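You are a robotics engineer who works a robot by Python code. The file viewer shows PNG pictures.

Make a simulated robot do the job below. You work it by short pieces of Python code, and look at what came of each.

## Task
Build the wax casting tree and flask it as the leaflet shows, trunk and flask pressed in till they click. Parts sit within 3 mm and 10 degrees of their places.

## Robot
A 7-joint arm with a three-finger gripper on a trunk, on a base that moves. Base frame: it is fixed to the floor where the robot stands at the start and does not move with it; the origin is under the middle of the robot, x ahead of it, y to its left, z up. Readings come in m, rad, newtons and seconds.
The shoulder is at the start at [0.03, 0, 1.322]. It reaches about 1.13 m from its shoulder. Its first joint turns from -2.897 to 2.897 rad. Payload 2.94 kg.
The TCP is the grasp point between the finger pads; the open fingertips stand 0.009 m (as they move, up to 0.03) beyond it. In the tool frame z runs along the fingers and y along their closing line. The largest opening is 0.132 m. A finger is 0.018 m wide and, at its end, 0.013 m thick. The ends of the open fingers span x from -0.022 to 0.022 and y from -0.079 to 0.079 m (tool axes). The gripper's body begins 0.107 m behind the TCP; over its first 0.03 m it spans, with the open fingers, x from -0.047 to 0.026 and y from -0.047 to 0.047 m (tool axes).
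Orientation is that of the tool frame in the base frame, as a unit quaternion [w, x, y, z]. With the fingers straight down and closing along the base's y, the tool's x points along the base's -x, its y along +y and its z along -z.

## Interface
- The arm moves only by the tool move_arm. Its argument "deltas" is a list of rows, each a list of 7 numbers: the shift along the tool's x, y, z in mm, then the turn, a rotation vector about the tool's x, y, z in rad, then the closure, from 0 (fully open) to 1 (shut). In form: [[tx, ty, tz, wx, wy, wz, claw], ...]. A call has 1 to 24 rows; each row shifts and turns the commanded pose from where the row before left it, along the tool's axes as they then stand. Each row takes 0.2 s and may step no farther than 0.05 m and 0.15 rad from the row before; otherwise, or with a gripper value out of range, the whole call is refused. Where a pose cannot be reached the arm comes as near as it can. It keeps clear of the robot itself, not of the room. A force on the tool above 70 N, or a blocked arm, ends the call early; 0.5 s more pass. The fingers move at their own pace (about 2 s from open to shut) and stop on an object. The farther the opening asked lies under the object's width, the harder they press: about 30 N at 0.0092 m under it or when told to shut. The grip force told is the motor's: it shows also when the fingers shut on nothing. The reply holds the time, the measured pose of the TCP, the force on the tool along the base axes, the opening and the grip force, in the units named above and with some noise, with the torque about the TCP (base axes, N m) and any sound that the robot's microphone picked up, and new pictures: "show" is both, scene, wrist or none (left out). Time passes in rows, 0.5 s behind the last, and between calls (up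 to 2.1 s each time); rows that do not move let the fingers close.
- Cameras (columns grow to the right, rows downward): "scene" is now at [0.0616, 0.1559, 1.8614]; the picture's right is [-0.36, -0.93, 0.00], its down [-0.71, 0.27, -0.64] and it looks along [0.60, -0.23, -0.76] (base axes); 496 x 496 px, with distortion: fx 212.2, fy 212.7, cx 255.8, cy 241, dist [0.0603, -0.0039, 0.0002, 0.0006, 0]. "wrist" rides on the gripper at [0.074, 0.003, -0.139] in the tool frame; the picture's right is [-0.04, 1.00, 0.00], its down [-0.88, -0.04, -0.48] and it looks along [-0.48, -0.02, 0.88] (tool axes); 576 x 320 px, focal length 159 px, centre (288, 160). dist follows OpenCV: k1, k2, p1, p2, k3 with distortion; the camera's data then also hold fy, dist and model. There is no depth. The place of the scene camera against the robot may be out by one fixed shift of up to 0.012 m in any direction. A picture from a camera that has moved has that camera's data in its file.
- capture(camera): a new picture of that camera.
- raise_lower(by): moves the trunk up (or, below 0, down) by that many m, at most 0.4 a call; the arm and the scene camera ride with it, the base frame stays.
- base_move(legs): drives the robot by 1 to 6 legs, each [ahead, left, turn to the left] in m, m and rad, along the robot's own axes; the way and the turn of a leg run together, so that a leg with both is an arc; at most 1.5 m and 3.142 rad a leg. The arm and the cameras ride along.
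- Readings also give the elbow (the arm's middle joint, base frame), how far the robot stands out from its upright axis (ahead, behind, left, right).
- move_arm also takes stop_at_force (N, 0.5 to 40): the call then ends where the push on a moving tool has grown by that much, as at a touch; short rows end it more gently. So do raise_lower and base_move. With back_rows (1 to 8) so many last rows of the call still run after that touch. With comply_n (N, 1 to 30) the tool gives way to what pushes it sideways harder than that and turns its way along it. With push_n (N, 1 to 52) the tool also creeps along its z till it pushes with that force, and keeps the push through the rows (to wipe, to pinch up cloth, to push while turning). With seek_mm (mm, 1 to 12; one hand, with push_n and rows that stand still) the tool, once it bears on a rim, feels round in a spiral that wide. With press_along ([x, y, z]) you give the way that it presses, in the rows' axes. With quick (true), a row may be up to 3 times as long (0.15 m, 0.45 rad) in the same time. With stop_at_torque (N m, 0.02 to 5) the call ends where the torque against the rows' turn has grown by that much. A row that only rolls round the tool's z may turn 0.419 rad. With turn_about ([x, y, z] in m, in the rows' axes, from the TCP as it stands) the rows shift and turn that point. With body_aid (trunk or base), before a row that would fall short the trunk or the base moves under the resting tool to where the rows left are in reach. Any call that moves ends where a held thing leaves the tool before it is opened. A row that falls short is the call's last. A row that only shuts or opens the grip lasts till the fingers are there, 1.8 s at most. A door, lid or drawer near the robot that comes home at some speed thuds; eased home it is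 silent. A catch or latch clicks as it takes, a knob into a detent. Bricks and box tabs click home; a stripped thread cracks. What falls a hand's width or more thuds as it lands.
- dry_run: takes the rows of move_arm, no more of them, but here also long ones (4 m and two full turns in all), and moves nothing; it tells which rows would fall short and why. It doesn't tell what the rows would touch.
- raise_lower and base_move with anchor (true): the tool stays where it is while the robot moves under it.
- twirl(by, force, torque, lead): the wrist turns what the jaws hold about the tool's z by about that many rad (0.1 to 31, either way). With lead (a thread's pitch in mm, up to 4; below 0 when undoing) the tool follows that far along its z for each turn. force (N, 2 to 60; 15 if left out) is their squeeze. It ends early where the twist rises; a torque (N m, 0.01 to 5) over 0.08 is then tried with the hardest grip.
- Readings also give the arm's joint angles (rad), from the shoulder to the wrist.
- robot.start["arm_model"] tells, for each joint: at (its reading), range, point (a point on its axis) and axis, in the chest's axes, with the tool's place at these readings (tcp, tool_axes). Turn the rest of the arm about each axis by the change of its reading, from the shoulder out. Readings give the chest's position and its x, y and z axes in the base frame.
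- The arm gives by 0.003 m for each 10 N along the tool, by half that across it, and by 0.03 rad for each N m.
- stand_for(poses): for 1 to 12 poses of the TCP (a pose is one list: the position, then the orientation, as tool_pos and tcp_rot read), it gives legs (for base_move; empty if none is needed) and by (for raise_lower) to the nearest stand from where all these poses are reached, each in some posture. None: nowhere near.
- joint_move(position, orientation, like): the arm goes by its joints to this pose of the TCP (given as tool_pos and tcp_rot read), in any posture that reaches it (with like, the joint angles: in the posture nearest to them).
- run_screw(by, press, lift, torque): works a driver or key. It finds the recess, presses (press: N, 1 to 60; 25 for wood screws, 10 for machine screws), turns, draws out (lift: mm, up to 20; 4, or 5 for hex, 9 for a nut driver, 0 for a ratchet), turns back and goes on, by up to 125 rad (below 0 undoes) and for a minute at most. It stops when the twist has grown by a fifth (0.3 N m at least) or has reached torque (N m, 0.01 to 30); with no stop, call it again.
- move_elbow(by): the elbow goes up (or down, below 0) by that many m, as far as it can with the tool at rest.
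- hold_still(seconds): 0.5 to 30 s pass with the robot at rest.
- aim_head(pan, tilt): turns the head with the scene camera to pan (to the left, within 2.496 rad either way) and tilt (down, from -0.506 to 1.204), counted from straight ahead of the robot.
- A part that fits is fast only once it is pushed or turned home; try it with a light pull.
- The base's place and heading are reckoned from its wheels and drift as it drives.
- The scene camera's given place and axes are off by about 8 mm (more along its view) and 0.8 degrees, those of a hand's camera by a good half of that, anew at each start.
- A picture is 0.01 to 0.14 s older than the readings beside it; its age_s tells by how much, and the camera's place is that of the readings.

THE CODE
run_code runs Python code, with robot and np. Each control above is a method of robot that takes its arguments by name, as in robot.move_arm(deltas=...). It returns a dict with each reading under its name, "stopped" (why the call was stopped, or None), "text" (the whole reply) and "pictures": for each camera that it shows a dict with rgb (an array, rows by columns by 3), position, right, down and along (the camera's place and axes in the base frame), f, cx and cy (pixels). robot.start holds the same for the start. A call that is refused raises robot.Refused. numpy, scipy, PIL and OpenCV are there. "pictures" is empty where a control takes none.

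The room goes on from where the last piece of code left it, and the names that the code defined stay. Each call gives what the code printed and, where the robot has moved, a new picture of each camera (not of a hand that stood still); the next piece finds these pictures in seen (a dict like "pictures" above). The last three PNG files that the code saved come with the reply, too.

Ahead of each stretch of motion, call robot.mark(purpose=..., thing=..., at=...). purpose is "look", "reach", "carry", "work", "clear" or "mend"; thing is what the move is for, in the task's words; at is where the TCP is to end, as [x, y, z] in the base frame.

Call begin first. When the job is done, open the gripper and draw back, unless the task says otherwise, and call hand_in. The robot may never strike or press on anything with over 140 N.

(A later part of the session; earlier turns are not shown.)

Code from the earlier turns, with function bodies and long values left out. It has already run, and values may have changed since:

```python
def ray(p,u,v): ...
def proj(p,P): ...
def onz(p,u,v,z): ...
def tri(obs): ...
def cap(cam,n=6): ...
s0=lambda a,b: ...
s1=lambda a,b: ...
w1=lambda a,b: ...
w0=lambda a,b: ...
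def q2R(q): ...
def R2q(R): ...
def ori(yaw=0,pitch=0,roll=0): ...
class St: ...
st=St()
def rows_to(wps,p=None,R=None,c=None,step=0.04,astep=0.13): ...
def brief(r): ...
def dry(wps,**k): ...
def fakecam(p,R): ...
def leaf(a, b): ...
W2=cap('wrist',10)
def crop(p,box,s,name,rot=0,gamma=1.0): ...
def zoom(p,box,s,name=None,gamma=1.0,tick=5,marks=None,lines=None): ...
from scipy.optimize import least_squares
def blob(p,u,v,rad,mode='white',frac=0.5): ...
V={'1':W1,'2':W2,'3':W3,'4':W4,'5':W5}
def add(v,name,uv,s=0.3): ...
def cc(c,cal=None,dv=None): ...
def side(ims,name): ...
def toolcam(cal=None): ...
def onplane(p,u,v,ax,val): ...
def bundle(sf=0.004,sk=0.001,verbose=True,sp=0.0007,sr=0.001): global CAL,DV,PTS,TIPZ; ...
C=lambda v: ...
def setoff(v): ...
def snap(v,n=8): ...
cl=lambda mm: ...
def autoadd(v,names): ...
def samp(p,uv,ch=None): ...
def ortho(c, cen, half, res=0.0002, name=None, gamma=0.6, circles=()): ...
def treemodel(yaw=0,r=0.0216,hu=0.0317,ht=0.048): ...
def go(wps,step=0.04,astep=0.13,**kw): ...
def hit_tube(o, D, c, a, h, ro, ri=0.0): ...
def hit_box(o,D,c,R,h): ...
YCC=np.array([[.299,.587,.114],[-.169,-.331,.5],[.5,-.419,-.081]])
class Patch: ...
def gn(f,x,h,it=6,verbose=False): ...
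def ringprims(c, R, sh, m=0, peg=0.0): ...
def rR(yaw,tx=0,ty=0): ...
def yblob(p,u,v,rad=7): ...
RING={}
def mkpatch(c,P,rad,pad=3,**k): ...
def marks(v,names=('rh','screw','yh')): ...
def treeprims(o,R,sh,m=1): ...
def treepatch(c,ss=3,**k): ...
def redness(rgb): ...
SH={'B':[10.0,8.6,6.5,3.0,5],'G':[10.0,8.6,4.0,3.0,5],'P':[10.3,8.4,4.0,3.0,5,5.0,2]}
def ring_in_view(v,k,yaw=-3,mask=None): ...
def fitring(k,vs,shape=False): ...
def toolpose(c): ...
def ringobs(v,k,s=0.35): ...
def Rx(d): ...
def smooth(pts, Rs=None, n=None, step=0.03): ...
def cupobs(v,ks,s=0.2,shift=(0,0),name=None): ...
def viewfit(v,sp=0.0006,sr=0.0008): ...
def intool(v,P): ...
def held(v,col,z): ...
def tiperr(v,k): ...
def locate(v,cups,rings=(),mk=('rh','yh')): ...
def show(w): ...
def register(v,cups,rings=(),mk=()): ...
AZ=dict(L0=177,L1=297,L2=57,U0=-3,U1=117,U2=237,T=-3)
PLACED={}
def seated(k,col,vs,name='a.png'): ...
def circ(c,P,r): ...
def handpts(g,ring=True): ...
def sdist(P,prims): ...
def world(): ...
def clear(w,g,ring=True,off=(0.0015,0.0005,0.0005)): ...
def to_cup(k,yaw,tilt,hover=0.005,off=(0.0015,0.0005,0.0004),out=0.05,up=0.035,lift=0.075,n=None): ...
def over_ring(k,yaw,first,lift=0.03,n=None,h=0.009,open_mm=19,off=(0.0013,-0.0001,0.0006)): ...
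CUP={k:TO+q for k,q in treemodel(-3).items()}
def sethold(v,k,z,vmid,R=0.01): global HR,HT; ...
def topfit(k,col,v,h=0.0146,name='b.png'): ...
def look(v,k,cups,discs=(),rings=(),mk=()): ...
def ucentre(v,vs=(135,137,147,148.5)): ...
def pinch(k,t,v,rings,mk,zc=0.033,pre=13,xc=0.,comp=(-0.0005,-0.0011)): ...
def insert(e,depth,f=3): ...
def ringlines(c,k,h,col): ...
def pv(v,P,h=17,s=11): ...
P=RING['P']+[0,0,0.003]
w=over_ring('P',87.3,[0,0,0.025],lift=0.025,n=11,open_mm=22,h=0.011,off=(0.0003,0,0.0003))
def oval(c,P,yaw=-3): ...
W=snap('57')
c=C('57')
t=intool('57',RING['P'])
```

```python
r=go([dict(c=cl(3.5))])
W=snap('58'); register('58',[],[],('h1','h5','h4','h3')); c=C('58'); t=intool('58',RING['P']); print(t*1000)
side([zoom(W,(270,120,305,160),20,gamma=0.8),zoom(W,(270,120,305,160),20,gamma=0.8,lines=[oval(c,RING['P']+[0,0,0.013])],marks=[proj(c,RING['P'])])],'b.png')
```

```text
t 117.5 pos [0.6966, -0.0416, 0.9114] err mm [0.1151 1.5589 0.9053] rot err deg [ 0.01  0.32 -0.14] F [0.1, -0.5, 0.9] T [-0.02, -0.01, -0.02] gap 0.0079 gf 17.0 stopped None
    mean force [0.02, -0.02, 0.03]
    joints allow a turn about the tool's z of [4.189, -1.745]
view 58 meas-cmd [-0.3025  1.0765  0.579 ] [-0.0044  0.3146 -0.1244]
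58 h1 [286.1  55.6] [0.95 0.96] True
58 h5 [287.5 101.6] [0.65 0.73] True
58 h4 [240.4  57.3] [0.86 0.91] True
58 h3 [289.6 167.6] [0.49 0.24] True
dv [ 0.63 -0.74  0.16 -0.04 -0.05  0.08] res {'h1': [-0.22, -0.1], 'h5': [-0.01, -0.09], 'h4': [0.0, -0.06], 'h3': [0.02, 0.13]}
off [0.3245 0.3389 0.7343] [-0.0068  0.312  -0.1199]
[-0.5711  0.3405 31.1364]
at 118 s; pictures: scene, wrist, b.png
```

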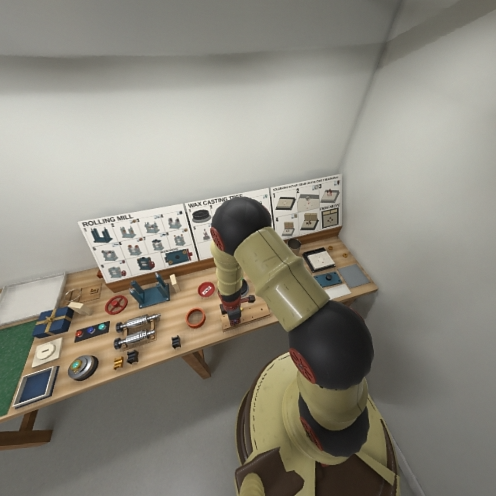

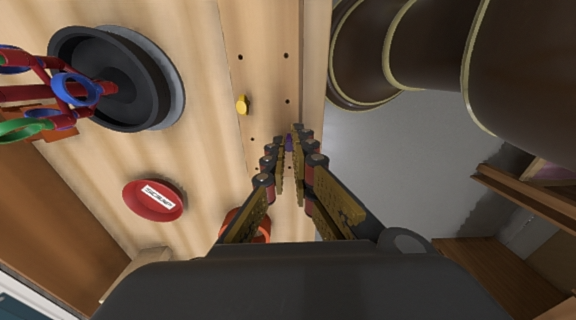

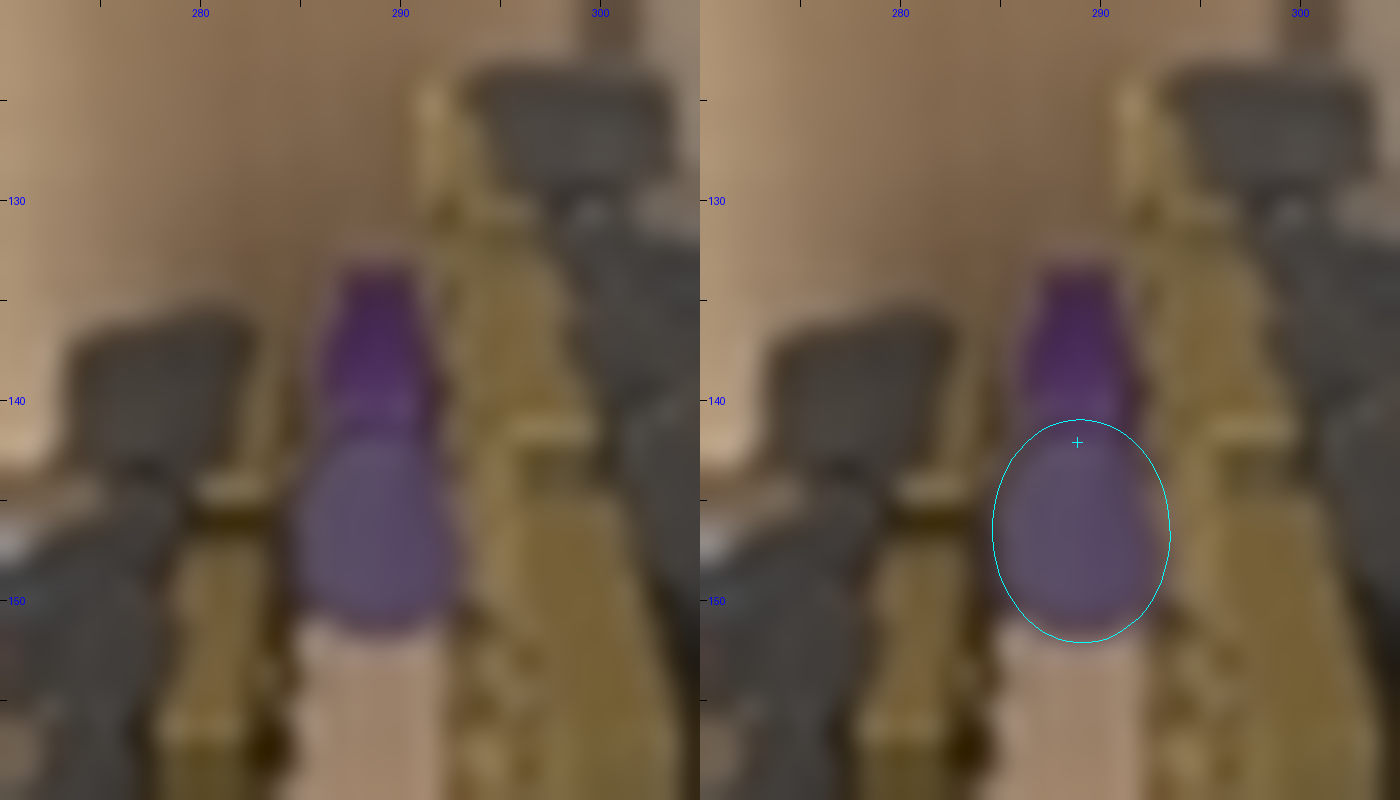

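```python
HR=np.array([-0.00045,0.00035,0.03115]); HT=HR+intool('58',RING['P']-[0,0,0.0227])-intool('58',RING['P']); print(HT*1000)
w=to_cup('T',87.1,0,hover=0.008,out=-0.015,up=0.045,lift=0.12,n=12,off=(0.0008,0.0003,0.0003)); show(w); m=clear(w,7.9,off=(0.0008,0.0003,0.0003))
assert m>2
robot.mark(purpose='carry',thing='purple ring',at=(w[-1]['p']-[0,0,0.017]).round(4).tolist())
r=go(w); W=snap('59'); register('59',[],[],('rh','h1','h5','h4','h2')); e=tiperr('59','T'); c=C('59')
zoom(W,(250,85,335,160),13,'a.png',marks=[proj(c,CUP[q]) for q in CUP],lines=[circ(c,CUP['T'],0.0041)],gamma=0.7)
side([zoom(V['58'],(270,120,305,160),20,gamma=0.7),zoom(W,(270,120,305,160),20,gamma=0.7)],'b.png')
```

```text
[-0.4586  0.2266 53.8497]
[[696, -43, 923], [697, -43, 934], [699, -44, 950], [705, -47, 970], [716, -53, 991], [733, -60, 1011], [754, -70, 1026], [777, -81, 1038], [801, -91, 1044], [823, -101, 1046], [842, -109, 1042], [855, -114, 1034], [861, -115, 1025], [861, -115, 1021]]
clearance [128.1 127.9 126.8 121.4 112.7  98.8  82.5  67.8  51.1  34.9  24.7  20.6  12.    8. ]
t 121.1 pos [0.8628, -0.1148, 1.0219] err mm [1.466  0.3081 0.7827] rot err deg [-0.16  0.17 -0.26] F [-0.2, 0.1, -0.2] T [0.01, 0.0, 0.01] gap 0.0079 gf 24.3 stopped None
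    joints allow a turn about the tool's z of [4.363, -1.396]
view 59 meas-cmd [ 1.0876 -0.3479  0.8537] [-0.1685  0.2148 -0.3126]
59 rh [377.4  66. ] [-0.34  0.05] True
59 h1 [382.9 101.1] [-0.56  0.08] True
59 h5 [377.5 124.6] [-0.55 -0.1 ] True
59 h4 [357.9 102.2] [-0.53  0.09] True
59 h2 [350.8 146. ] [-0.54 -0.19] True
dv [-0.57 -0.    0.31  0.04  0.22  0.07] res {'rh': [-0.15, 0.0], 'h1': [0.11, -0.07], 'h5': [0.13, 0.08], 'h4': [0.1, -0.08], 'h2': [0.17, 0.15]}
off [ 0.5132 -0.3492  1.1607] [-0.1661  0.2274 -0.3087]
cup - tip (base mm) [ 0.5   0.8  -8.86]
at 121 s; pictures: scene, wrist, a.png, b.png
```

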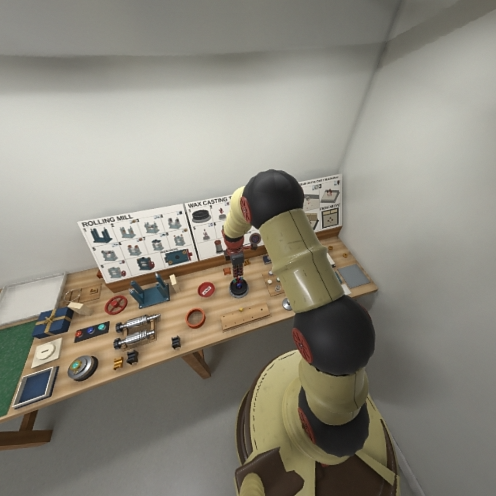

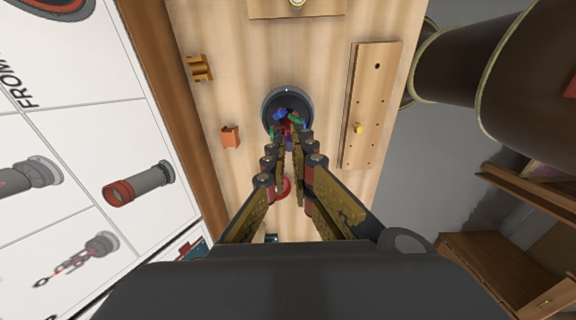

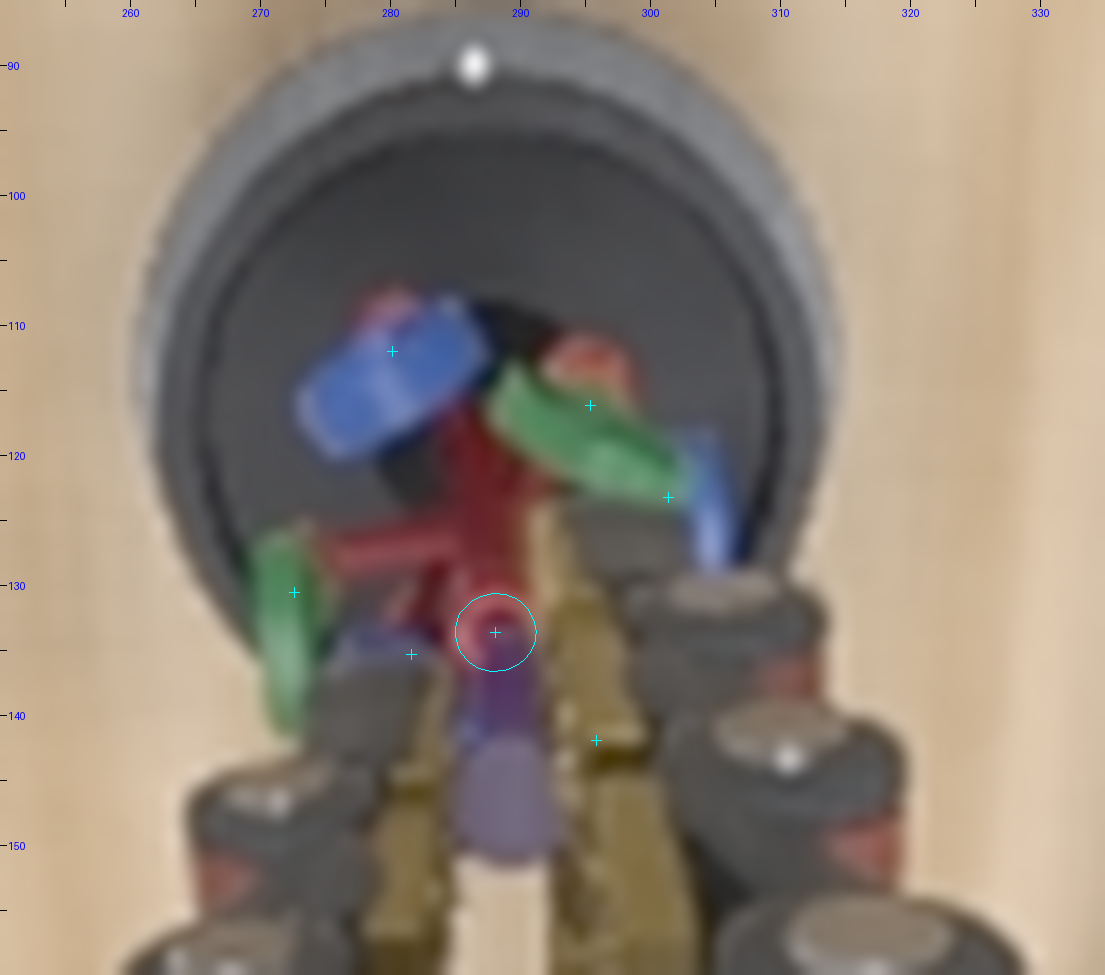

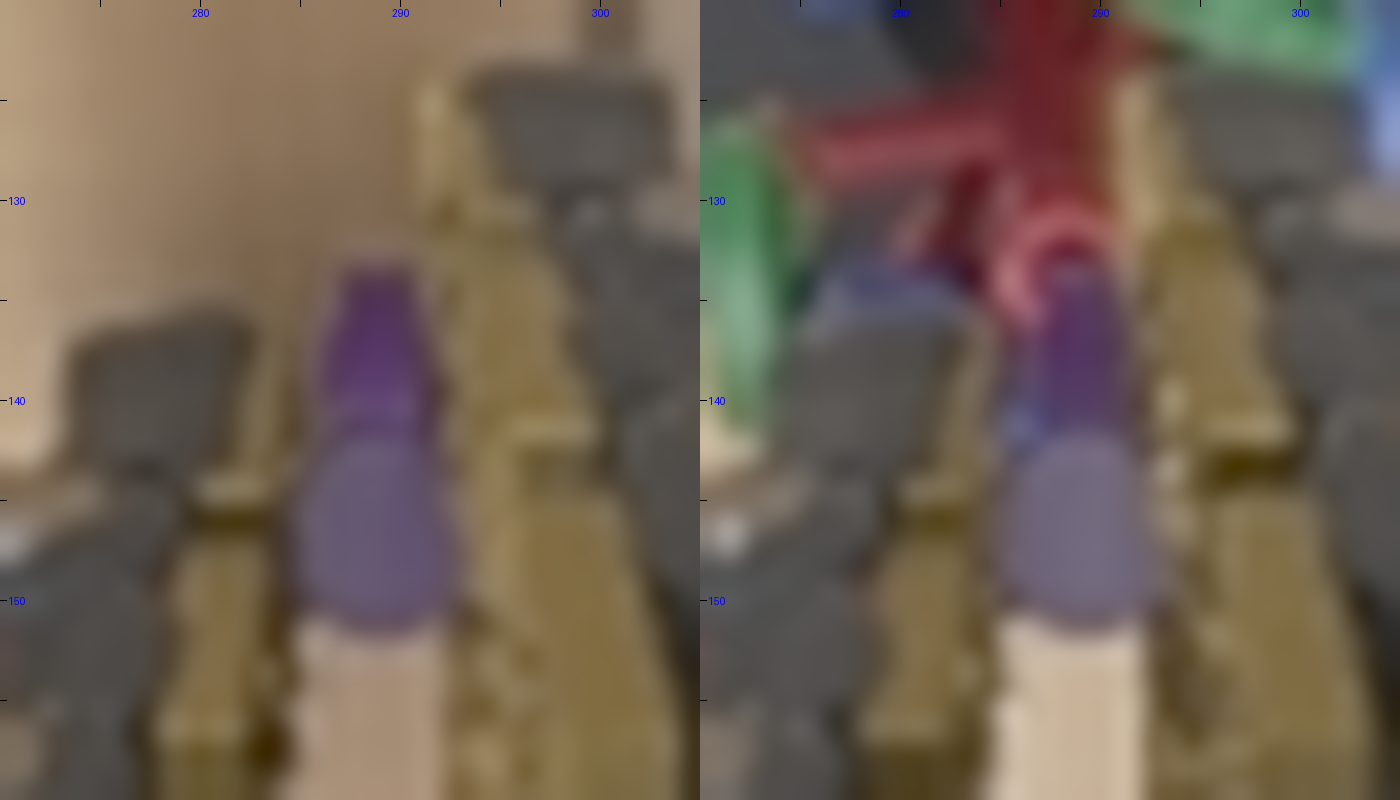

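```python
HT[1]+=0.00015
r=go([dict(p=st.p+e*[0.7,0.7,1]+[0,0,0.0008],n=4)],stop_at_force=3)
kw=dict(mk=('rh','h1','h5','h4','h2'))
e=look('60','T',[],**kw)
if np.hypot(*e[:2])<0.0009:
    r=insert(e*[0.75,0.75,1],0.0098,3.5); e=look('61','T',[],**kw)
    side([zoom(V[v],(270,120,305,160),14,gamma=0.7) for v in('59','60','61')],'b.png')
```

```text
t 122.2 pos [0.8611, -0.1139, 1.0147] err mm [-0.5829  0.6455  1.6435] rot err deg [-0.16  0.17 -0.26] F [-0.3, -0.8, 0.2] T [-0.03, 0.01, 0.04] gap 0.0079 gf 23.3 stopped None
    joints allow a turn about the tool's z of [4.363, -1.571]
view 60 meas-cmd [-0.2137  0.6881  1.8114] [-0.1699  0.2279 -0.2966]
60 rh [380.1  65.1] [0.44 0.41] True
60 h1 [385.5 101.1] [0.23 0.34] True
60 h5 [379.9 125.2] [0.28 0.21] True
60 h4 [359.8 102.3] [0.23 0.44] True
60 h2 [352.3 147.1] [0.14 0.19] True
dv [ 0.34 -0.43 -0.2  -0.08 -0.14  0.14] res {'rh': [-0.18, -0.1], 'h1': [0.0, -0.06], 'h5': [-0.07, 0.05], 'h4': [-0.0, -0.17], 'h2': [0.05, 0.05]}
off [0.1242 0.261  1.6159] [-0.1744  0.2198 -0.2886]
cup - tip (base mm) [ 0.68 -0.37 -1.26]
t 125.2 pos [0.8622, -0.1136, 1.0052] err mm [0.0062 1.2226 3.1991] rot err deg [-0.16  0.17 -0.26] F [-0.9, -0.4, -0.1] T [0.03, -0.02, 0.02] gap 0.0079 gf 23.8 stopped stopped in row 12: the force on the tool changed by as much as was asked; the commanded pose now lies on the row's line, as far along as the tool got
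    joints allow a turn about the tool's z of [4.363, -1.571]
    stopped in row 12 the force on the tool changed by as much as was asked; the commanded pose now lies on the row's line, as far along as the tool got
view 61 meas-cmd [-0.0534  0.3457  2.2601] [-0.1775  0.202  -0.3031]
61 rh [383.6  65. ] [-0.11  0.3 ] True
61 h1 [388.9 102.3] [-0.28  0.23] True
61 h5 [382.8 127. ] [-0.25  0.09] True
61 h4 [362.3 103.4] [-0.23  0.21] True
61 h2 [354.4 149.4] [-0.23 -0.01] True
dv [-0.2  -0.24  0.14 -0.03  0.08  0.1 ] res {'rh': [-0.11, -0.08], 'h1': [0.07, -0.07], 'h5': [0.06, 0.04], 'h4': [0.05, -0.06], 'h2': [0.07, 0.11]}
off [-0.256   0.1103  2.3952] [-0.1791  0.2067 -0.2971]
cup - tip (base mm) [0.54 0.06 9.02]
at 125 s; pictures: scene, wrist, a.png, b.png
```

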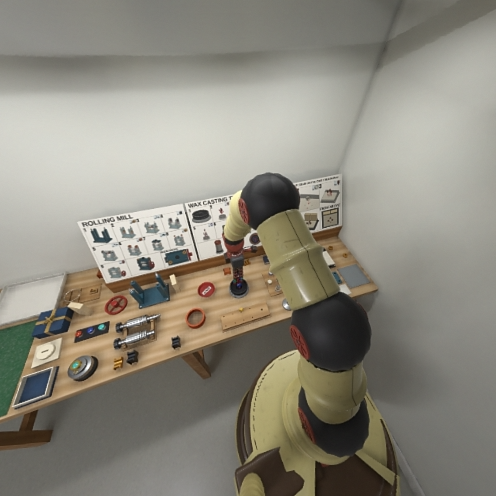

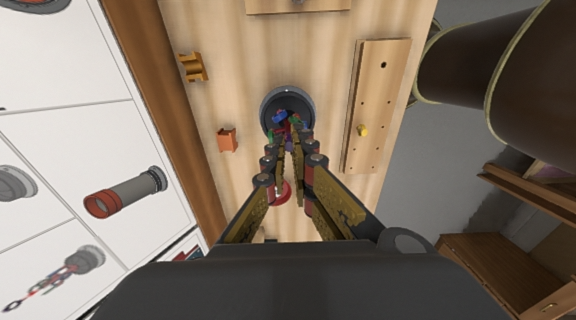

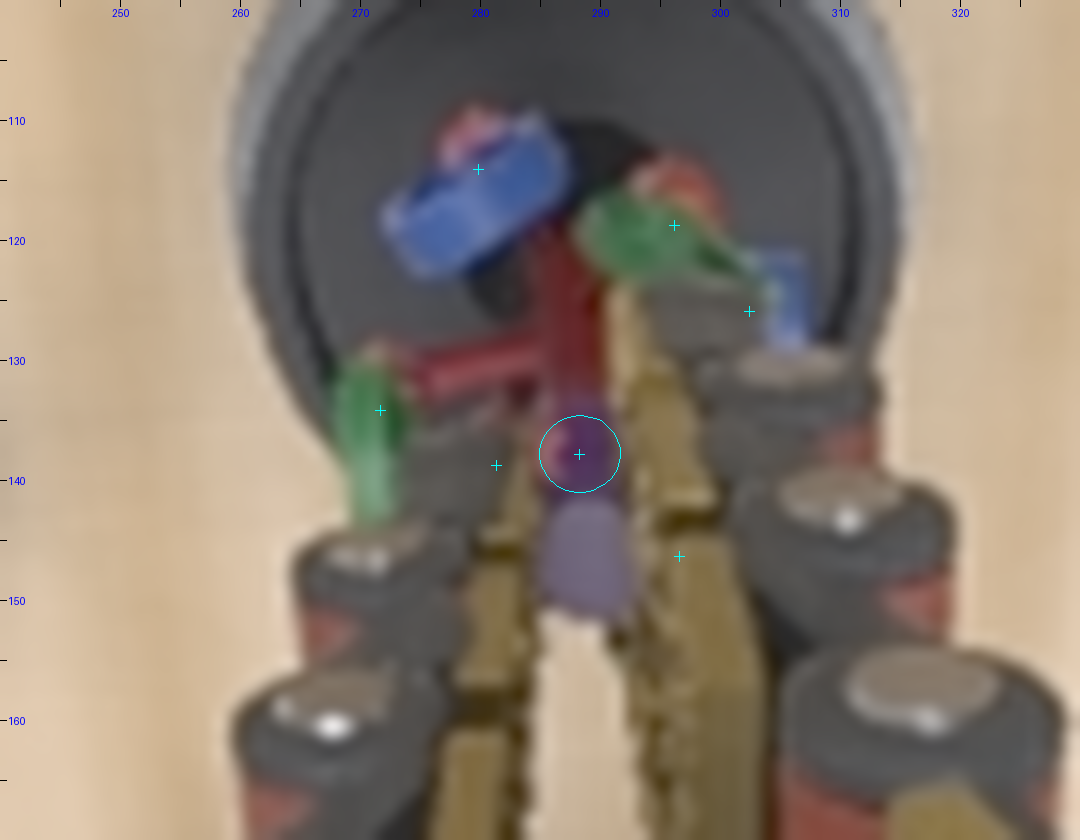

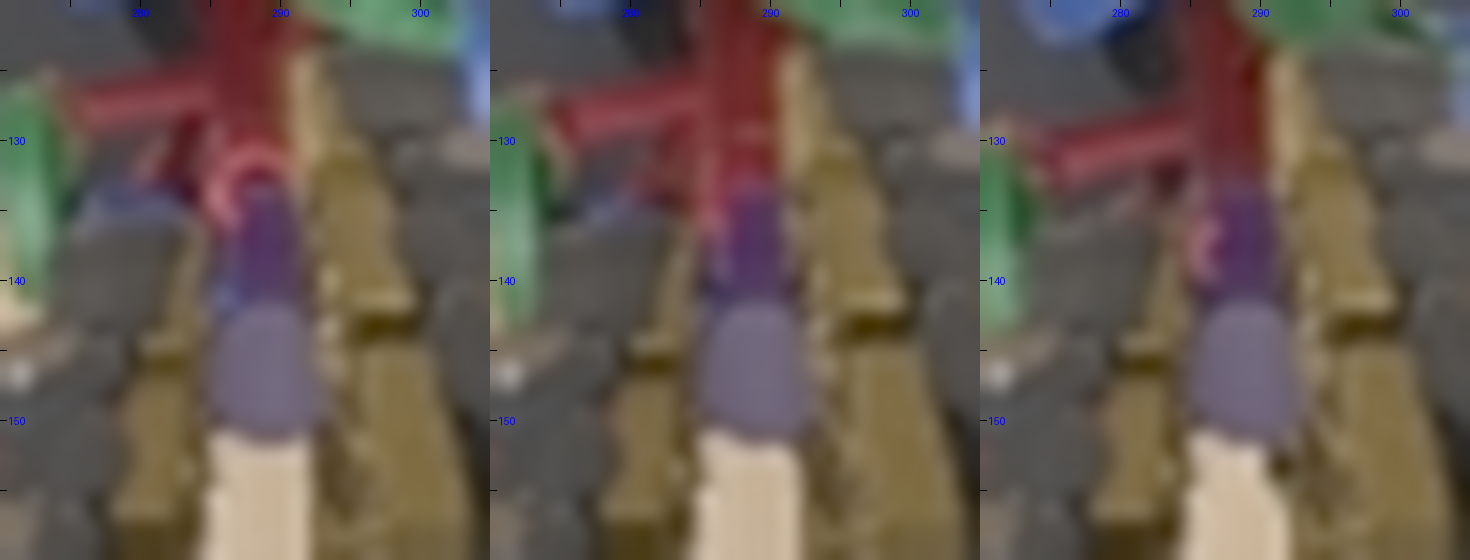

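```python
st.p[2]=1.0043
def fitcircle(obs,x0,search=2.0,it=4,fixz=False,verbose=True):
    # obs: (view, list of angle ranges in deg or None, sign of luminance step going outward); x0=[x,y,z,r]
    x=np.array(x0,float)
    for _ in range(it):
        E=[]
        for v,rng,sg in obs:
            c=C(v); th=np.radians(np.concatenate([np.arange(a,b,4) for a,b in (rng or [(0,360)])]))
            d=np.stack([np.cos(th),np.sin(th),0*th],1); uv=proj(c,x[:3]+x[3]*d); tg=proj(c,x[:3]+x[3]*(d+0.01*np.cross([0,0,1],d)))-uv
            nn=np.stack([tg[:,1],-tg[:,0]],1); nn/=np.linalg.norm(nn,axis=1)[:,None]; nn*=np.sign(((proj(c,x[:3]+x[3]*1.01*d)-uv)*nn).sum(1))[:,None]
            s=np.arange(-search,search+.01,0.1); pts=uv[:,None]+s[None,:,None]*nn[:,None]
            prof=samp(c,pts); g=np.gradient(prof@YCC[0],axis=1)*sg if sg else np.linalg.norm(np.gradient(prof,axis=1),axis=2)
            j=g.argmax(1); ok=(j>0)&(j<len(s)-1)&(g.max(1)>0.4)&(uv[:,0]>3)&(uv[:,0]<573)&(uv[:,1]>3)
            E.append((c,d[ok],pts[np.arange(len(j)),j][ok],nn[ok]))
        f=lambda y:np.r_[np.concatenate([((np.atleast_2d(proj(c,y[:3]+y[3]*d))-q)*nn).sum(1) for c,d,q,nn in E if len(d)]),(y[2]-x0[2])*(1e6 if fixz else 0)]
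        s_=least_squares(f,x,x_scale=0.001,loss='cauchy',f_scale=0.25); x=s_.x; search=max(1.0,search*0.7)
    if verbose: print('circle',(x*1000).round(1),'n',[len(e[1]) for e in E],'median res',np.median(np.abs(s_.fun)).round(2))
    return x
print(tri([(C('1'),272.3,206.8),(C('3'),12,140),(C('35'),565,208)]))
def cyl(c,x,y,r,zs): return [circ(c,[x,y,z],r) for z in zs]
F=[0.955,-0.468]
side([zoom(V['1'],(250,165,295,222),12,lines=cyl(C('1'),*F,0.033,[0.846,0.97])),zoom(V['35'],(435,125,576,240),6,lines=cyl(C('35'),*F,0.033,[0.846,0.97]))],'a.png')
zoom(V['3'],(0,60,160,180),8,'b.png',lines=cyl(C('3'),*F,0.033,[0.846,0.97]),gamma=0.7)
side([zoom(V['24'],(125,200,220,275),8,gamma=0.7,lines=cyl(C('24'),*F,0.033,[0.846,0.97])),zoom(V['48'],(378,100,460,172),9,gamma=0.7)],'c.png')
```

```text
(array([ 0.9509, -0.4623,  0.9705]), [0.0012, 0.0025, 0.0018])
at 125 s; pictures: a.png, b.png, c.png
```

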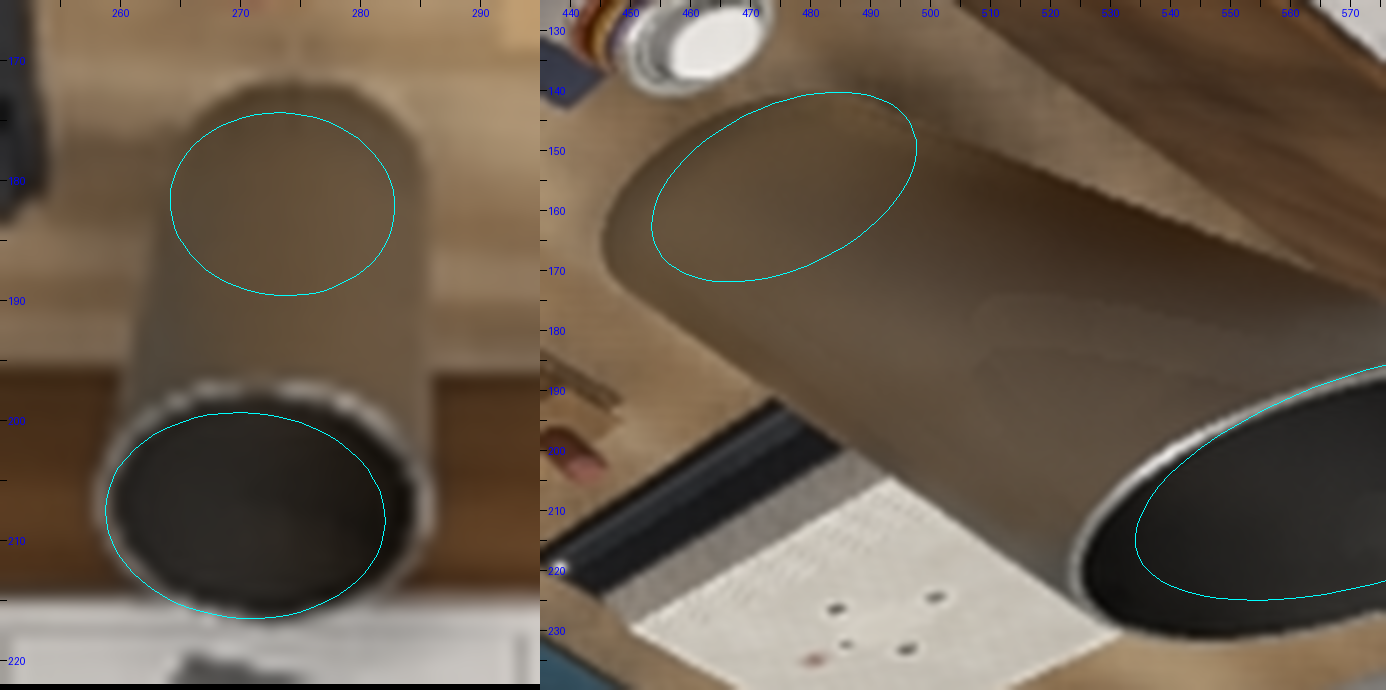

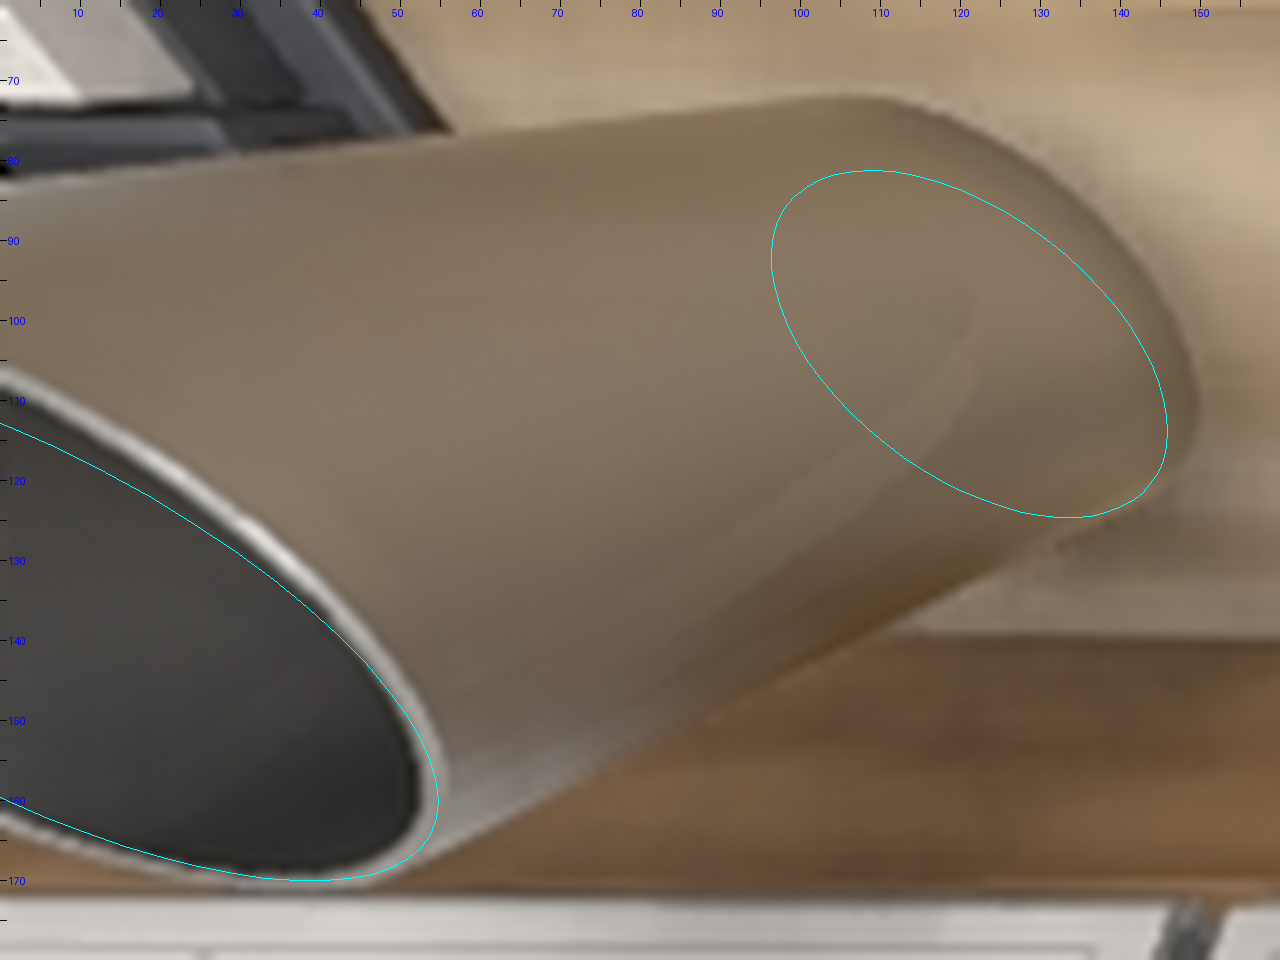

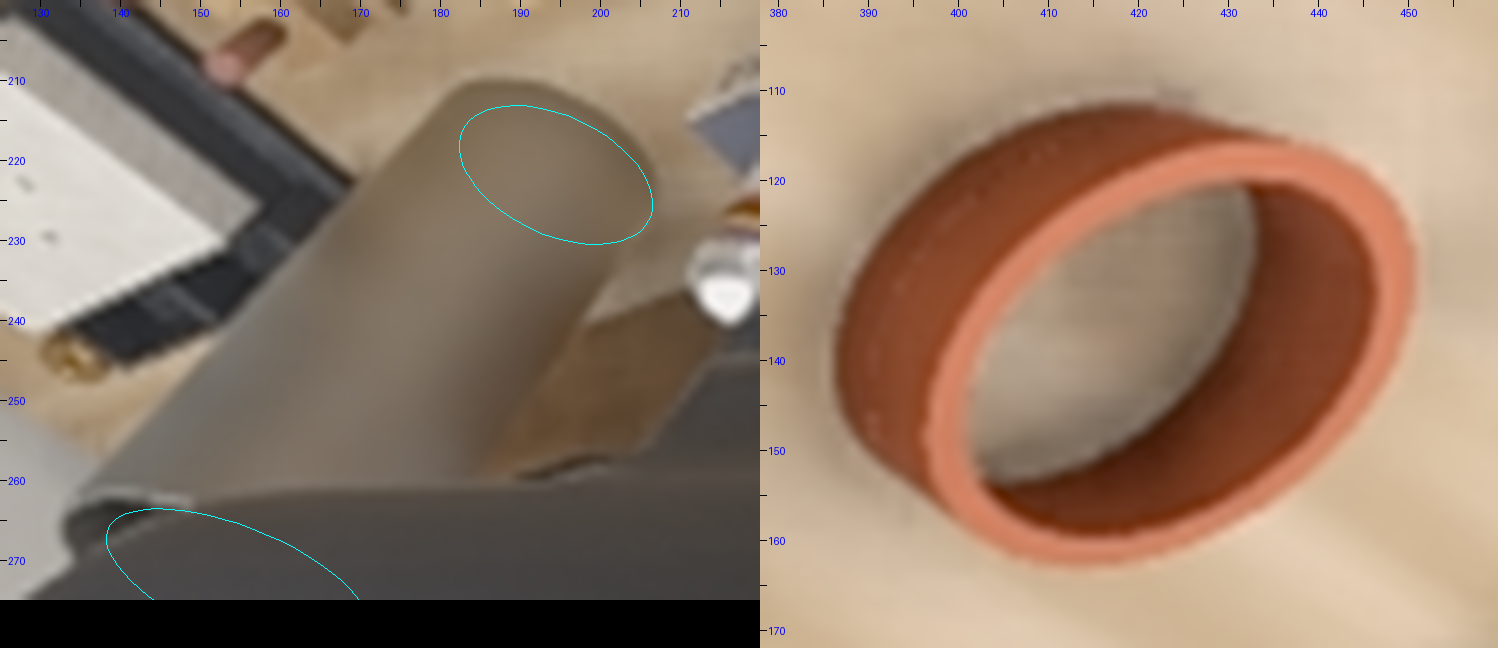

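```python
def ptscircle(obs,x0):
    f=lambda x:[np.hypot(*(onz(C(v),u,w,x[2])[:2]-x[:2]))-x[3] for v,L in obs for u,w in L]
    s=least_squares(f,x0,x_scale=0.001); print((s.x*1000).round(1),(np.array(s.fun)*1000).round(1)); return s.x
ft=ptscircle([('1',[(258,207),(286,207.5),(272,196.6)]),('3',[(0,105.5),(30,123),(56,157),(35,171),(0,163)]),('35',[(523.5,221),(541,199),(570,187.5)])],[0.949,-0.463,0.97,0.038])
print('flask top inner'); FTi=fitcircle([('1',None,1),('3',None,1),('35',None,1)],ft-[0,0,0,0.0018])
print('flask top outer'); FTo=fitcircle([('1',[(90,270)],-1),('3',[(20,170)],-1),('35',[(30,170)],-1)],np.r_[FTi[:3],ft[3]],search=1.2,fixz=True)
print('flask bottom'); FB=fitcircle([('1',[(110,240)],1),('3',[(50,170)],1),('35',[(40,160)],1),('24',[(50,180)],1),('4',[(70,190)],1),('48',[(60,180)],1)],np.r_[FTi[:2],0.846,FTo[3]])
print('collar'); c0=tri([(C('48'),423.5,139.5),(C('35'),139,98.5)]); print(c0)
ct=ptscircle([('48',[(396.5,147),(430,115.5),(451,132),(415,163)])],[*c0[0],0.043])
side([zoom(V['35'],(105,65,180,130),9,gamma=0.7),zoom(V['44'],(270,0,385,65),7,gamma=0.7)],'a.png')
print('base rim inner'); 
BI=ptscircle([('50',[(99,107),(122,89),(175,135),(153,157)]),('4',[(289,158),(312,138),(334,155),(310,176.5)]),('36',[(416,77),(438.5,95)])],[0.862,-0.114,0.875,0.039])
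BO=ptscircle([('50',[(91,106),(120,83.5),(179.5,137),(153,161.7)]),('4',[(286.3,158),(312,134.7),(310,179.5)]),('36',[(415,72),(444,95),(390,153.5)])],[0.862,-0.114,0.875,0.044])
BI=fitcircle([(v,None,1) for v in('3','4','5','6','14','22','36','50')],BI,search=1.2)
BO=fitcircle([(v,[(-60,60)],1) for v in('14','22','36','50')]+[('4',[(0,120)],1),('3',[(-20,90)],1),('29',[(-70,0)],1)],np.r_[BI[:3],BO[3]],search=1.2,fixz=True)
print('floor'); 
for z in(0.862,0.864,0.866,0.868): print(z,[np.hypot(*(onz(C(v),u,w,z)[:2]-BI[:2])).round(4) for v,u,w in[('50',107.8,108),('36',429,92),('56',86,60)]])
zoom(V['50'],(85,70,205,170),9,'b.png',gamma=0.6,lines=[circ(C('50'),BI[:3],BI[3]),circ(C('50'),BO[:3],BO[3])])
```

```text
[ 947.8 -462.7  974.2   38.7] [ 0.2  0.5  0.4 -0.6  0.9 -0.1 -0.3  0.1 -0.9  0.2 -0.4]
flask top inner
circle [ 947.7 -461.7  974.9   36.2] n [90, 43, 48] median res 0.2
flask top outer
circle [ 947.  -462.4  974.9   39.5] n [43, 23, 20] median res 0.11
flask bottom
circle [ 947.9 -462.2  847.8   38. ] n [33, 30, 30, 33, 30, 30] median res 0.1
collar
(array([0.7803, 0.1303, 0.8677]), [0.0011, 0.0011])
[ 790.5 -123.5 1129.5    0. ] [0. 0. 0. 0.]
base rim inner
[ 862.5 -114.2  880.8   39.3] [-0.1  0.4 -0.3 -1.1 -0.7  0.1  0.4 -0.9  0.6  1.5]
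[ 861.3 -114.6  883.5   44.5] [ 0.3 -0.  -0.  -0.6 -0.6  0.6  0.   0.1  0.5 -0.3]
circle [ 861.5 -114.6  881.8   39. ] n [25, 89, 58, 69, 77, 66, 70, 81] median res 0.23
circle [ 862.3 -114.7  881.8   45.6] n [17, 18, 19, 18, 30, 27, 9] median res 0.22
floor
0.862 [np.float64(0.0481), np.float64(0.0461), np.float64(0.0488)]
0.864 [np.float64(0.0463), np.float64(0.0448), np.float64(0.0468)]
0.866 [np.float64(0.0444), np.float64(0.0436), np.float64(0.0449)]
0.868 [np.float64(0.0426), np.float64(0.0423), np.float64(0.0431)]
at 125 s; pictures: a.png, b.png
```

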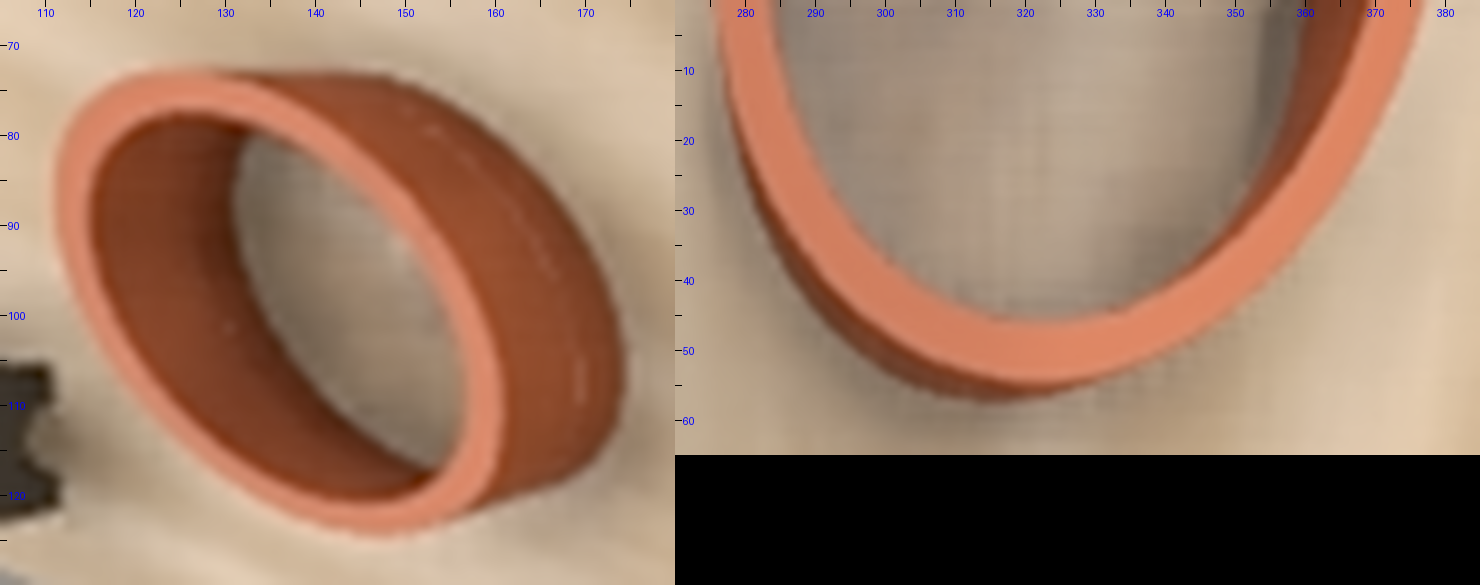

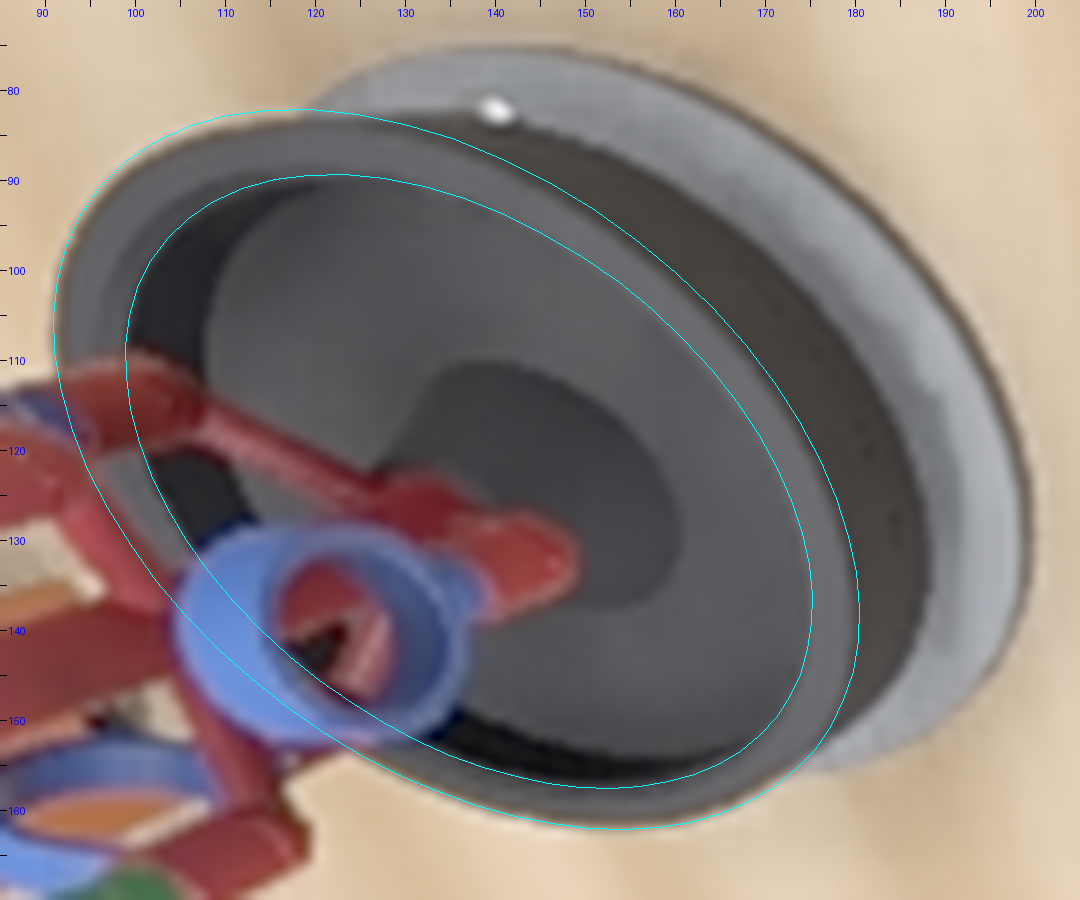

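```python
PLACED['T']=('P',(CUP['T']+[0,0,0.0143],rR(-3),[10.4,8.4,4.5,3,3.7,5.5,2.8]))
FL=np.array([0.9478,-0.4622,0.9748])
a=st.p+[0,0,0.028]; tg=FL+[0,0,0.038]
w=smooth([a,a+[0,0,0.02],tg+[0,0,0.07],tg],lambda e:ori(87.1-90.1*e),n=15); w[1]['c']=cl(102); show(w)
dry([dict(p=a)]+w+[dict(p=FL-[0,0,0.019]),dict(p=FL+[0,0,0.14])])
robot.mark(purpose='clear',thing='purple ring',at=a.round(4).tolist())
r=go([dict(c=cl(15)),dict(p=a,n=3)]); W=snap('62'); register('62',[],[],('rh','h1','h5','h4','h2')); c=C('62')
side([zoom(W,(260,100,315,155),14,gamma=0.7),zoom(W,(260,100,315,155),14,gamma=0.7,lines=[oval(c,CUP['T']+[0,0,0.027])]+sum([ringlines(c,k,0.0142,PLACED[k][0]) for k in PLACED],[]))],'a.png')
```

```text
[[865, -124, 1038], [869, -141, 1043], [874, -162, 1047], [880, -187, 1050], [887, -216, 1053], [895, -246, 1055], [902, -278, 1056], [910, -310, 1056], [918, -342, 1056], [926, -373, 1053], [933, -401, 1050], [939, -426, 1044], [944, -446, 1035], [947, -459, 1024], [948, -462, 1013]]
22 every row is in reach
t 126.9 pos [0.8632, -0.1159, 1.0309] err mm [ 1.0062 -1.0774 -1.4   ] rot err deg [-0.16  0.17 -0.26] F [-1.3, 0.3, -0.8] T [-0.02, 0.01, 0.02] gap 0.0146 gf 0.1 stopped None
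    joints allow a turn about the tool's z of [4.363, -1.571]
view 62 meas-cmd [ 0.9063 -1.2577 -1.1014] [-0.2215  0.2644 -0.2733]
62 rh [375.2  66.2] [ 0.03 -0.66] True
62 h1 [380.8 100.2] [-0.02 -0.58] True
62 h5 [375.7 123.2] [-0.08 -0.6 ] True
62 h4 [356.4 101.3] [-0.2  -0.54] True
62 h2 [349.8 144.2] [-0.08 -0.63] True
dv [-0.1   0.82  0.22  0.23  0.08 -0.16] res {'rh': [-0.08, 0.06], 'h1': [-0.02, 0.05], 'h5': [0.05, 0.12], 'h4': [0.15, 0.02], 'h2': [0.03, 0.2]}
off [ 0.8091 -0.4389 -0.8861] [-0.2086  0.2689 -0.2824]
at 127 s; pictures: scene, wrist, a.png
```

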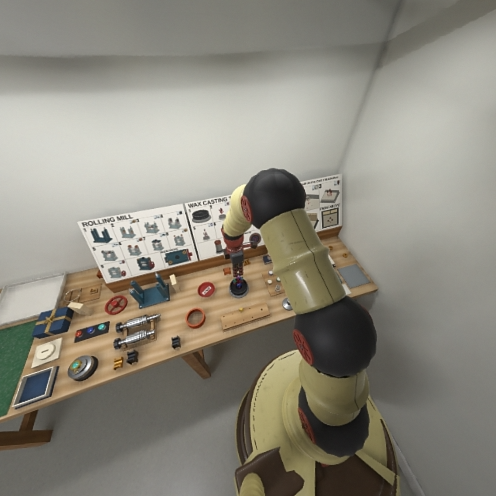

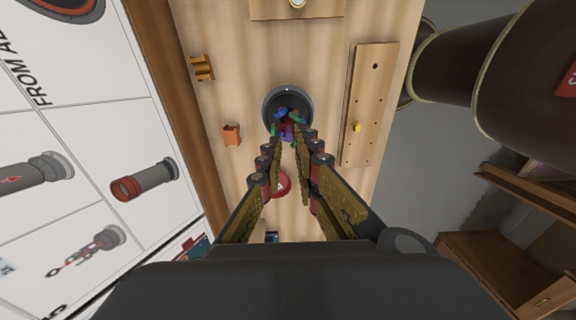

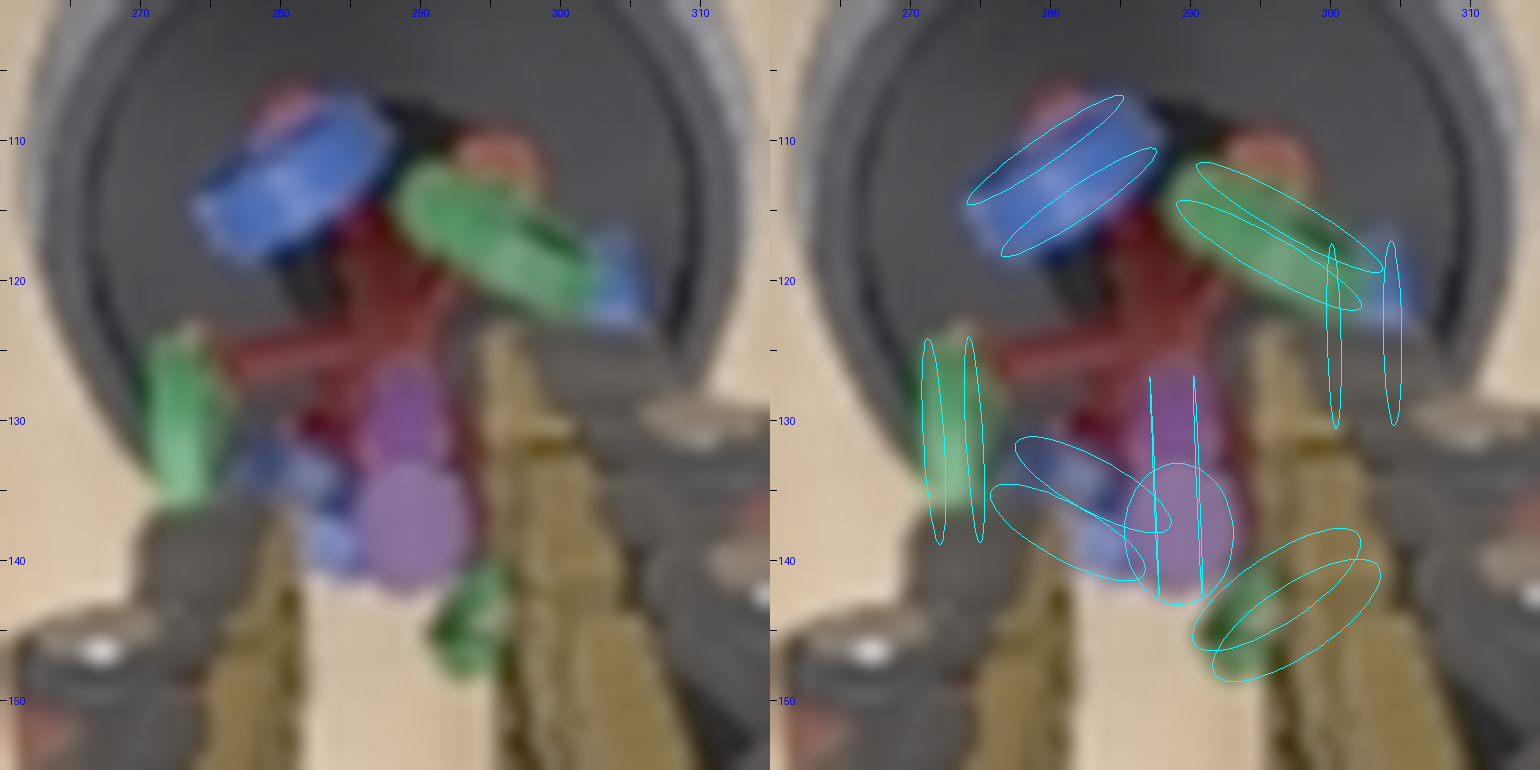

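```python
robot.mark(purpose='reach',thing='flask',at=(FL-[0,0,0.019]).round(4).tolist())
r=go(w+[dict(p=tg-[0,0,0.004])]); W=snap('63'); print(r['joint angles']); autoadd('63',['db','dr']); viewfit('63'); c=C('63')
x=fitcircle([('63',[(-60,60),(120,240)],1)],np.r_[FL,0.0363],search=2.5,fixz=True); print('flask top in tool',intool('63',x[:3])*1000,intool('63',FL)*1000)
zoom(W,(215,85,365,200),8,'a.png',gamma=0.7,lines=cyl(c,*FL[:2],0.0381,[0.8478,0.9748]))
```

```text
t 131.1 pos [0.9455, -0.462, 1.0074] err mm [-2.3  0.2 -1.4] rot err deg [ 0.11 -0.   -0.32] F [-0.1, -0.1, 0.0] T [0.01, 0.01, 0.03] gap 0.1018 gf 0.1 stopped None
    joints allow a turn about the tool's z of [3.316, -2.618]
view 63 meas-cmd [-3.3686  0.4123 -0.8578] [-0.0034  0.0496 -0.3304]
[0.454, 0.756, 0.403, 1.171, 0.002, 0.806, -0.398]
db [388.4  66.2] [ 0.27 -0.82] True
dr [353.6  67.8] [ 0.57 -0.99] True
dv [ 0.93 -0.35 -0.06 -0.07 -0.19 -0.1 ] res {'db': [0.13, 0.03], 'dr': [-0.25, 0.22]}
off [-2.4343  0.0599 -0.9129] [-0.0076  0.0389 -0.3361]
circle [ 947.1 -462.   974.8   36.1] n [59] median res 0.1
flask top in tool [-1.7894  0.2052 33.0858] [-2.4558  0.0875 33.0854]
at 131 s; pictures: scene, wrist, a.png
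```

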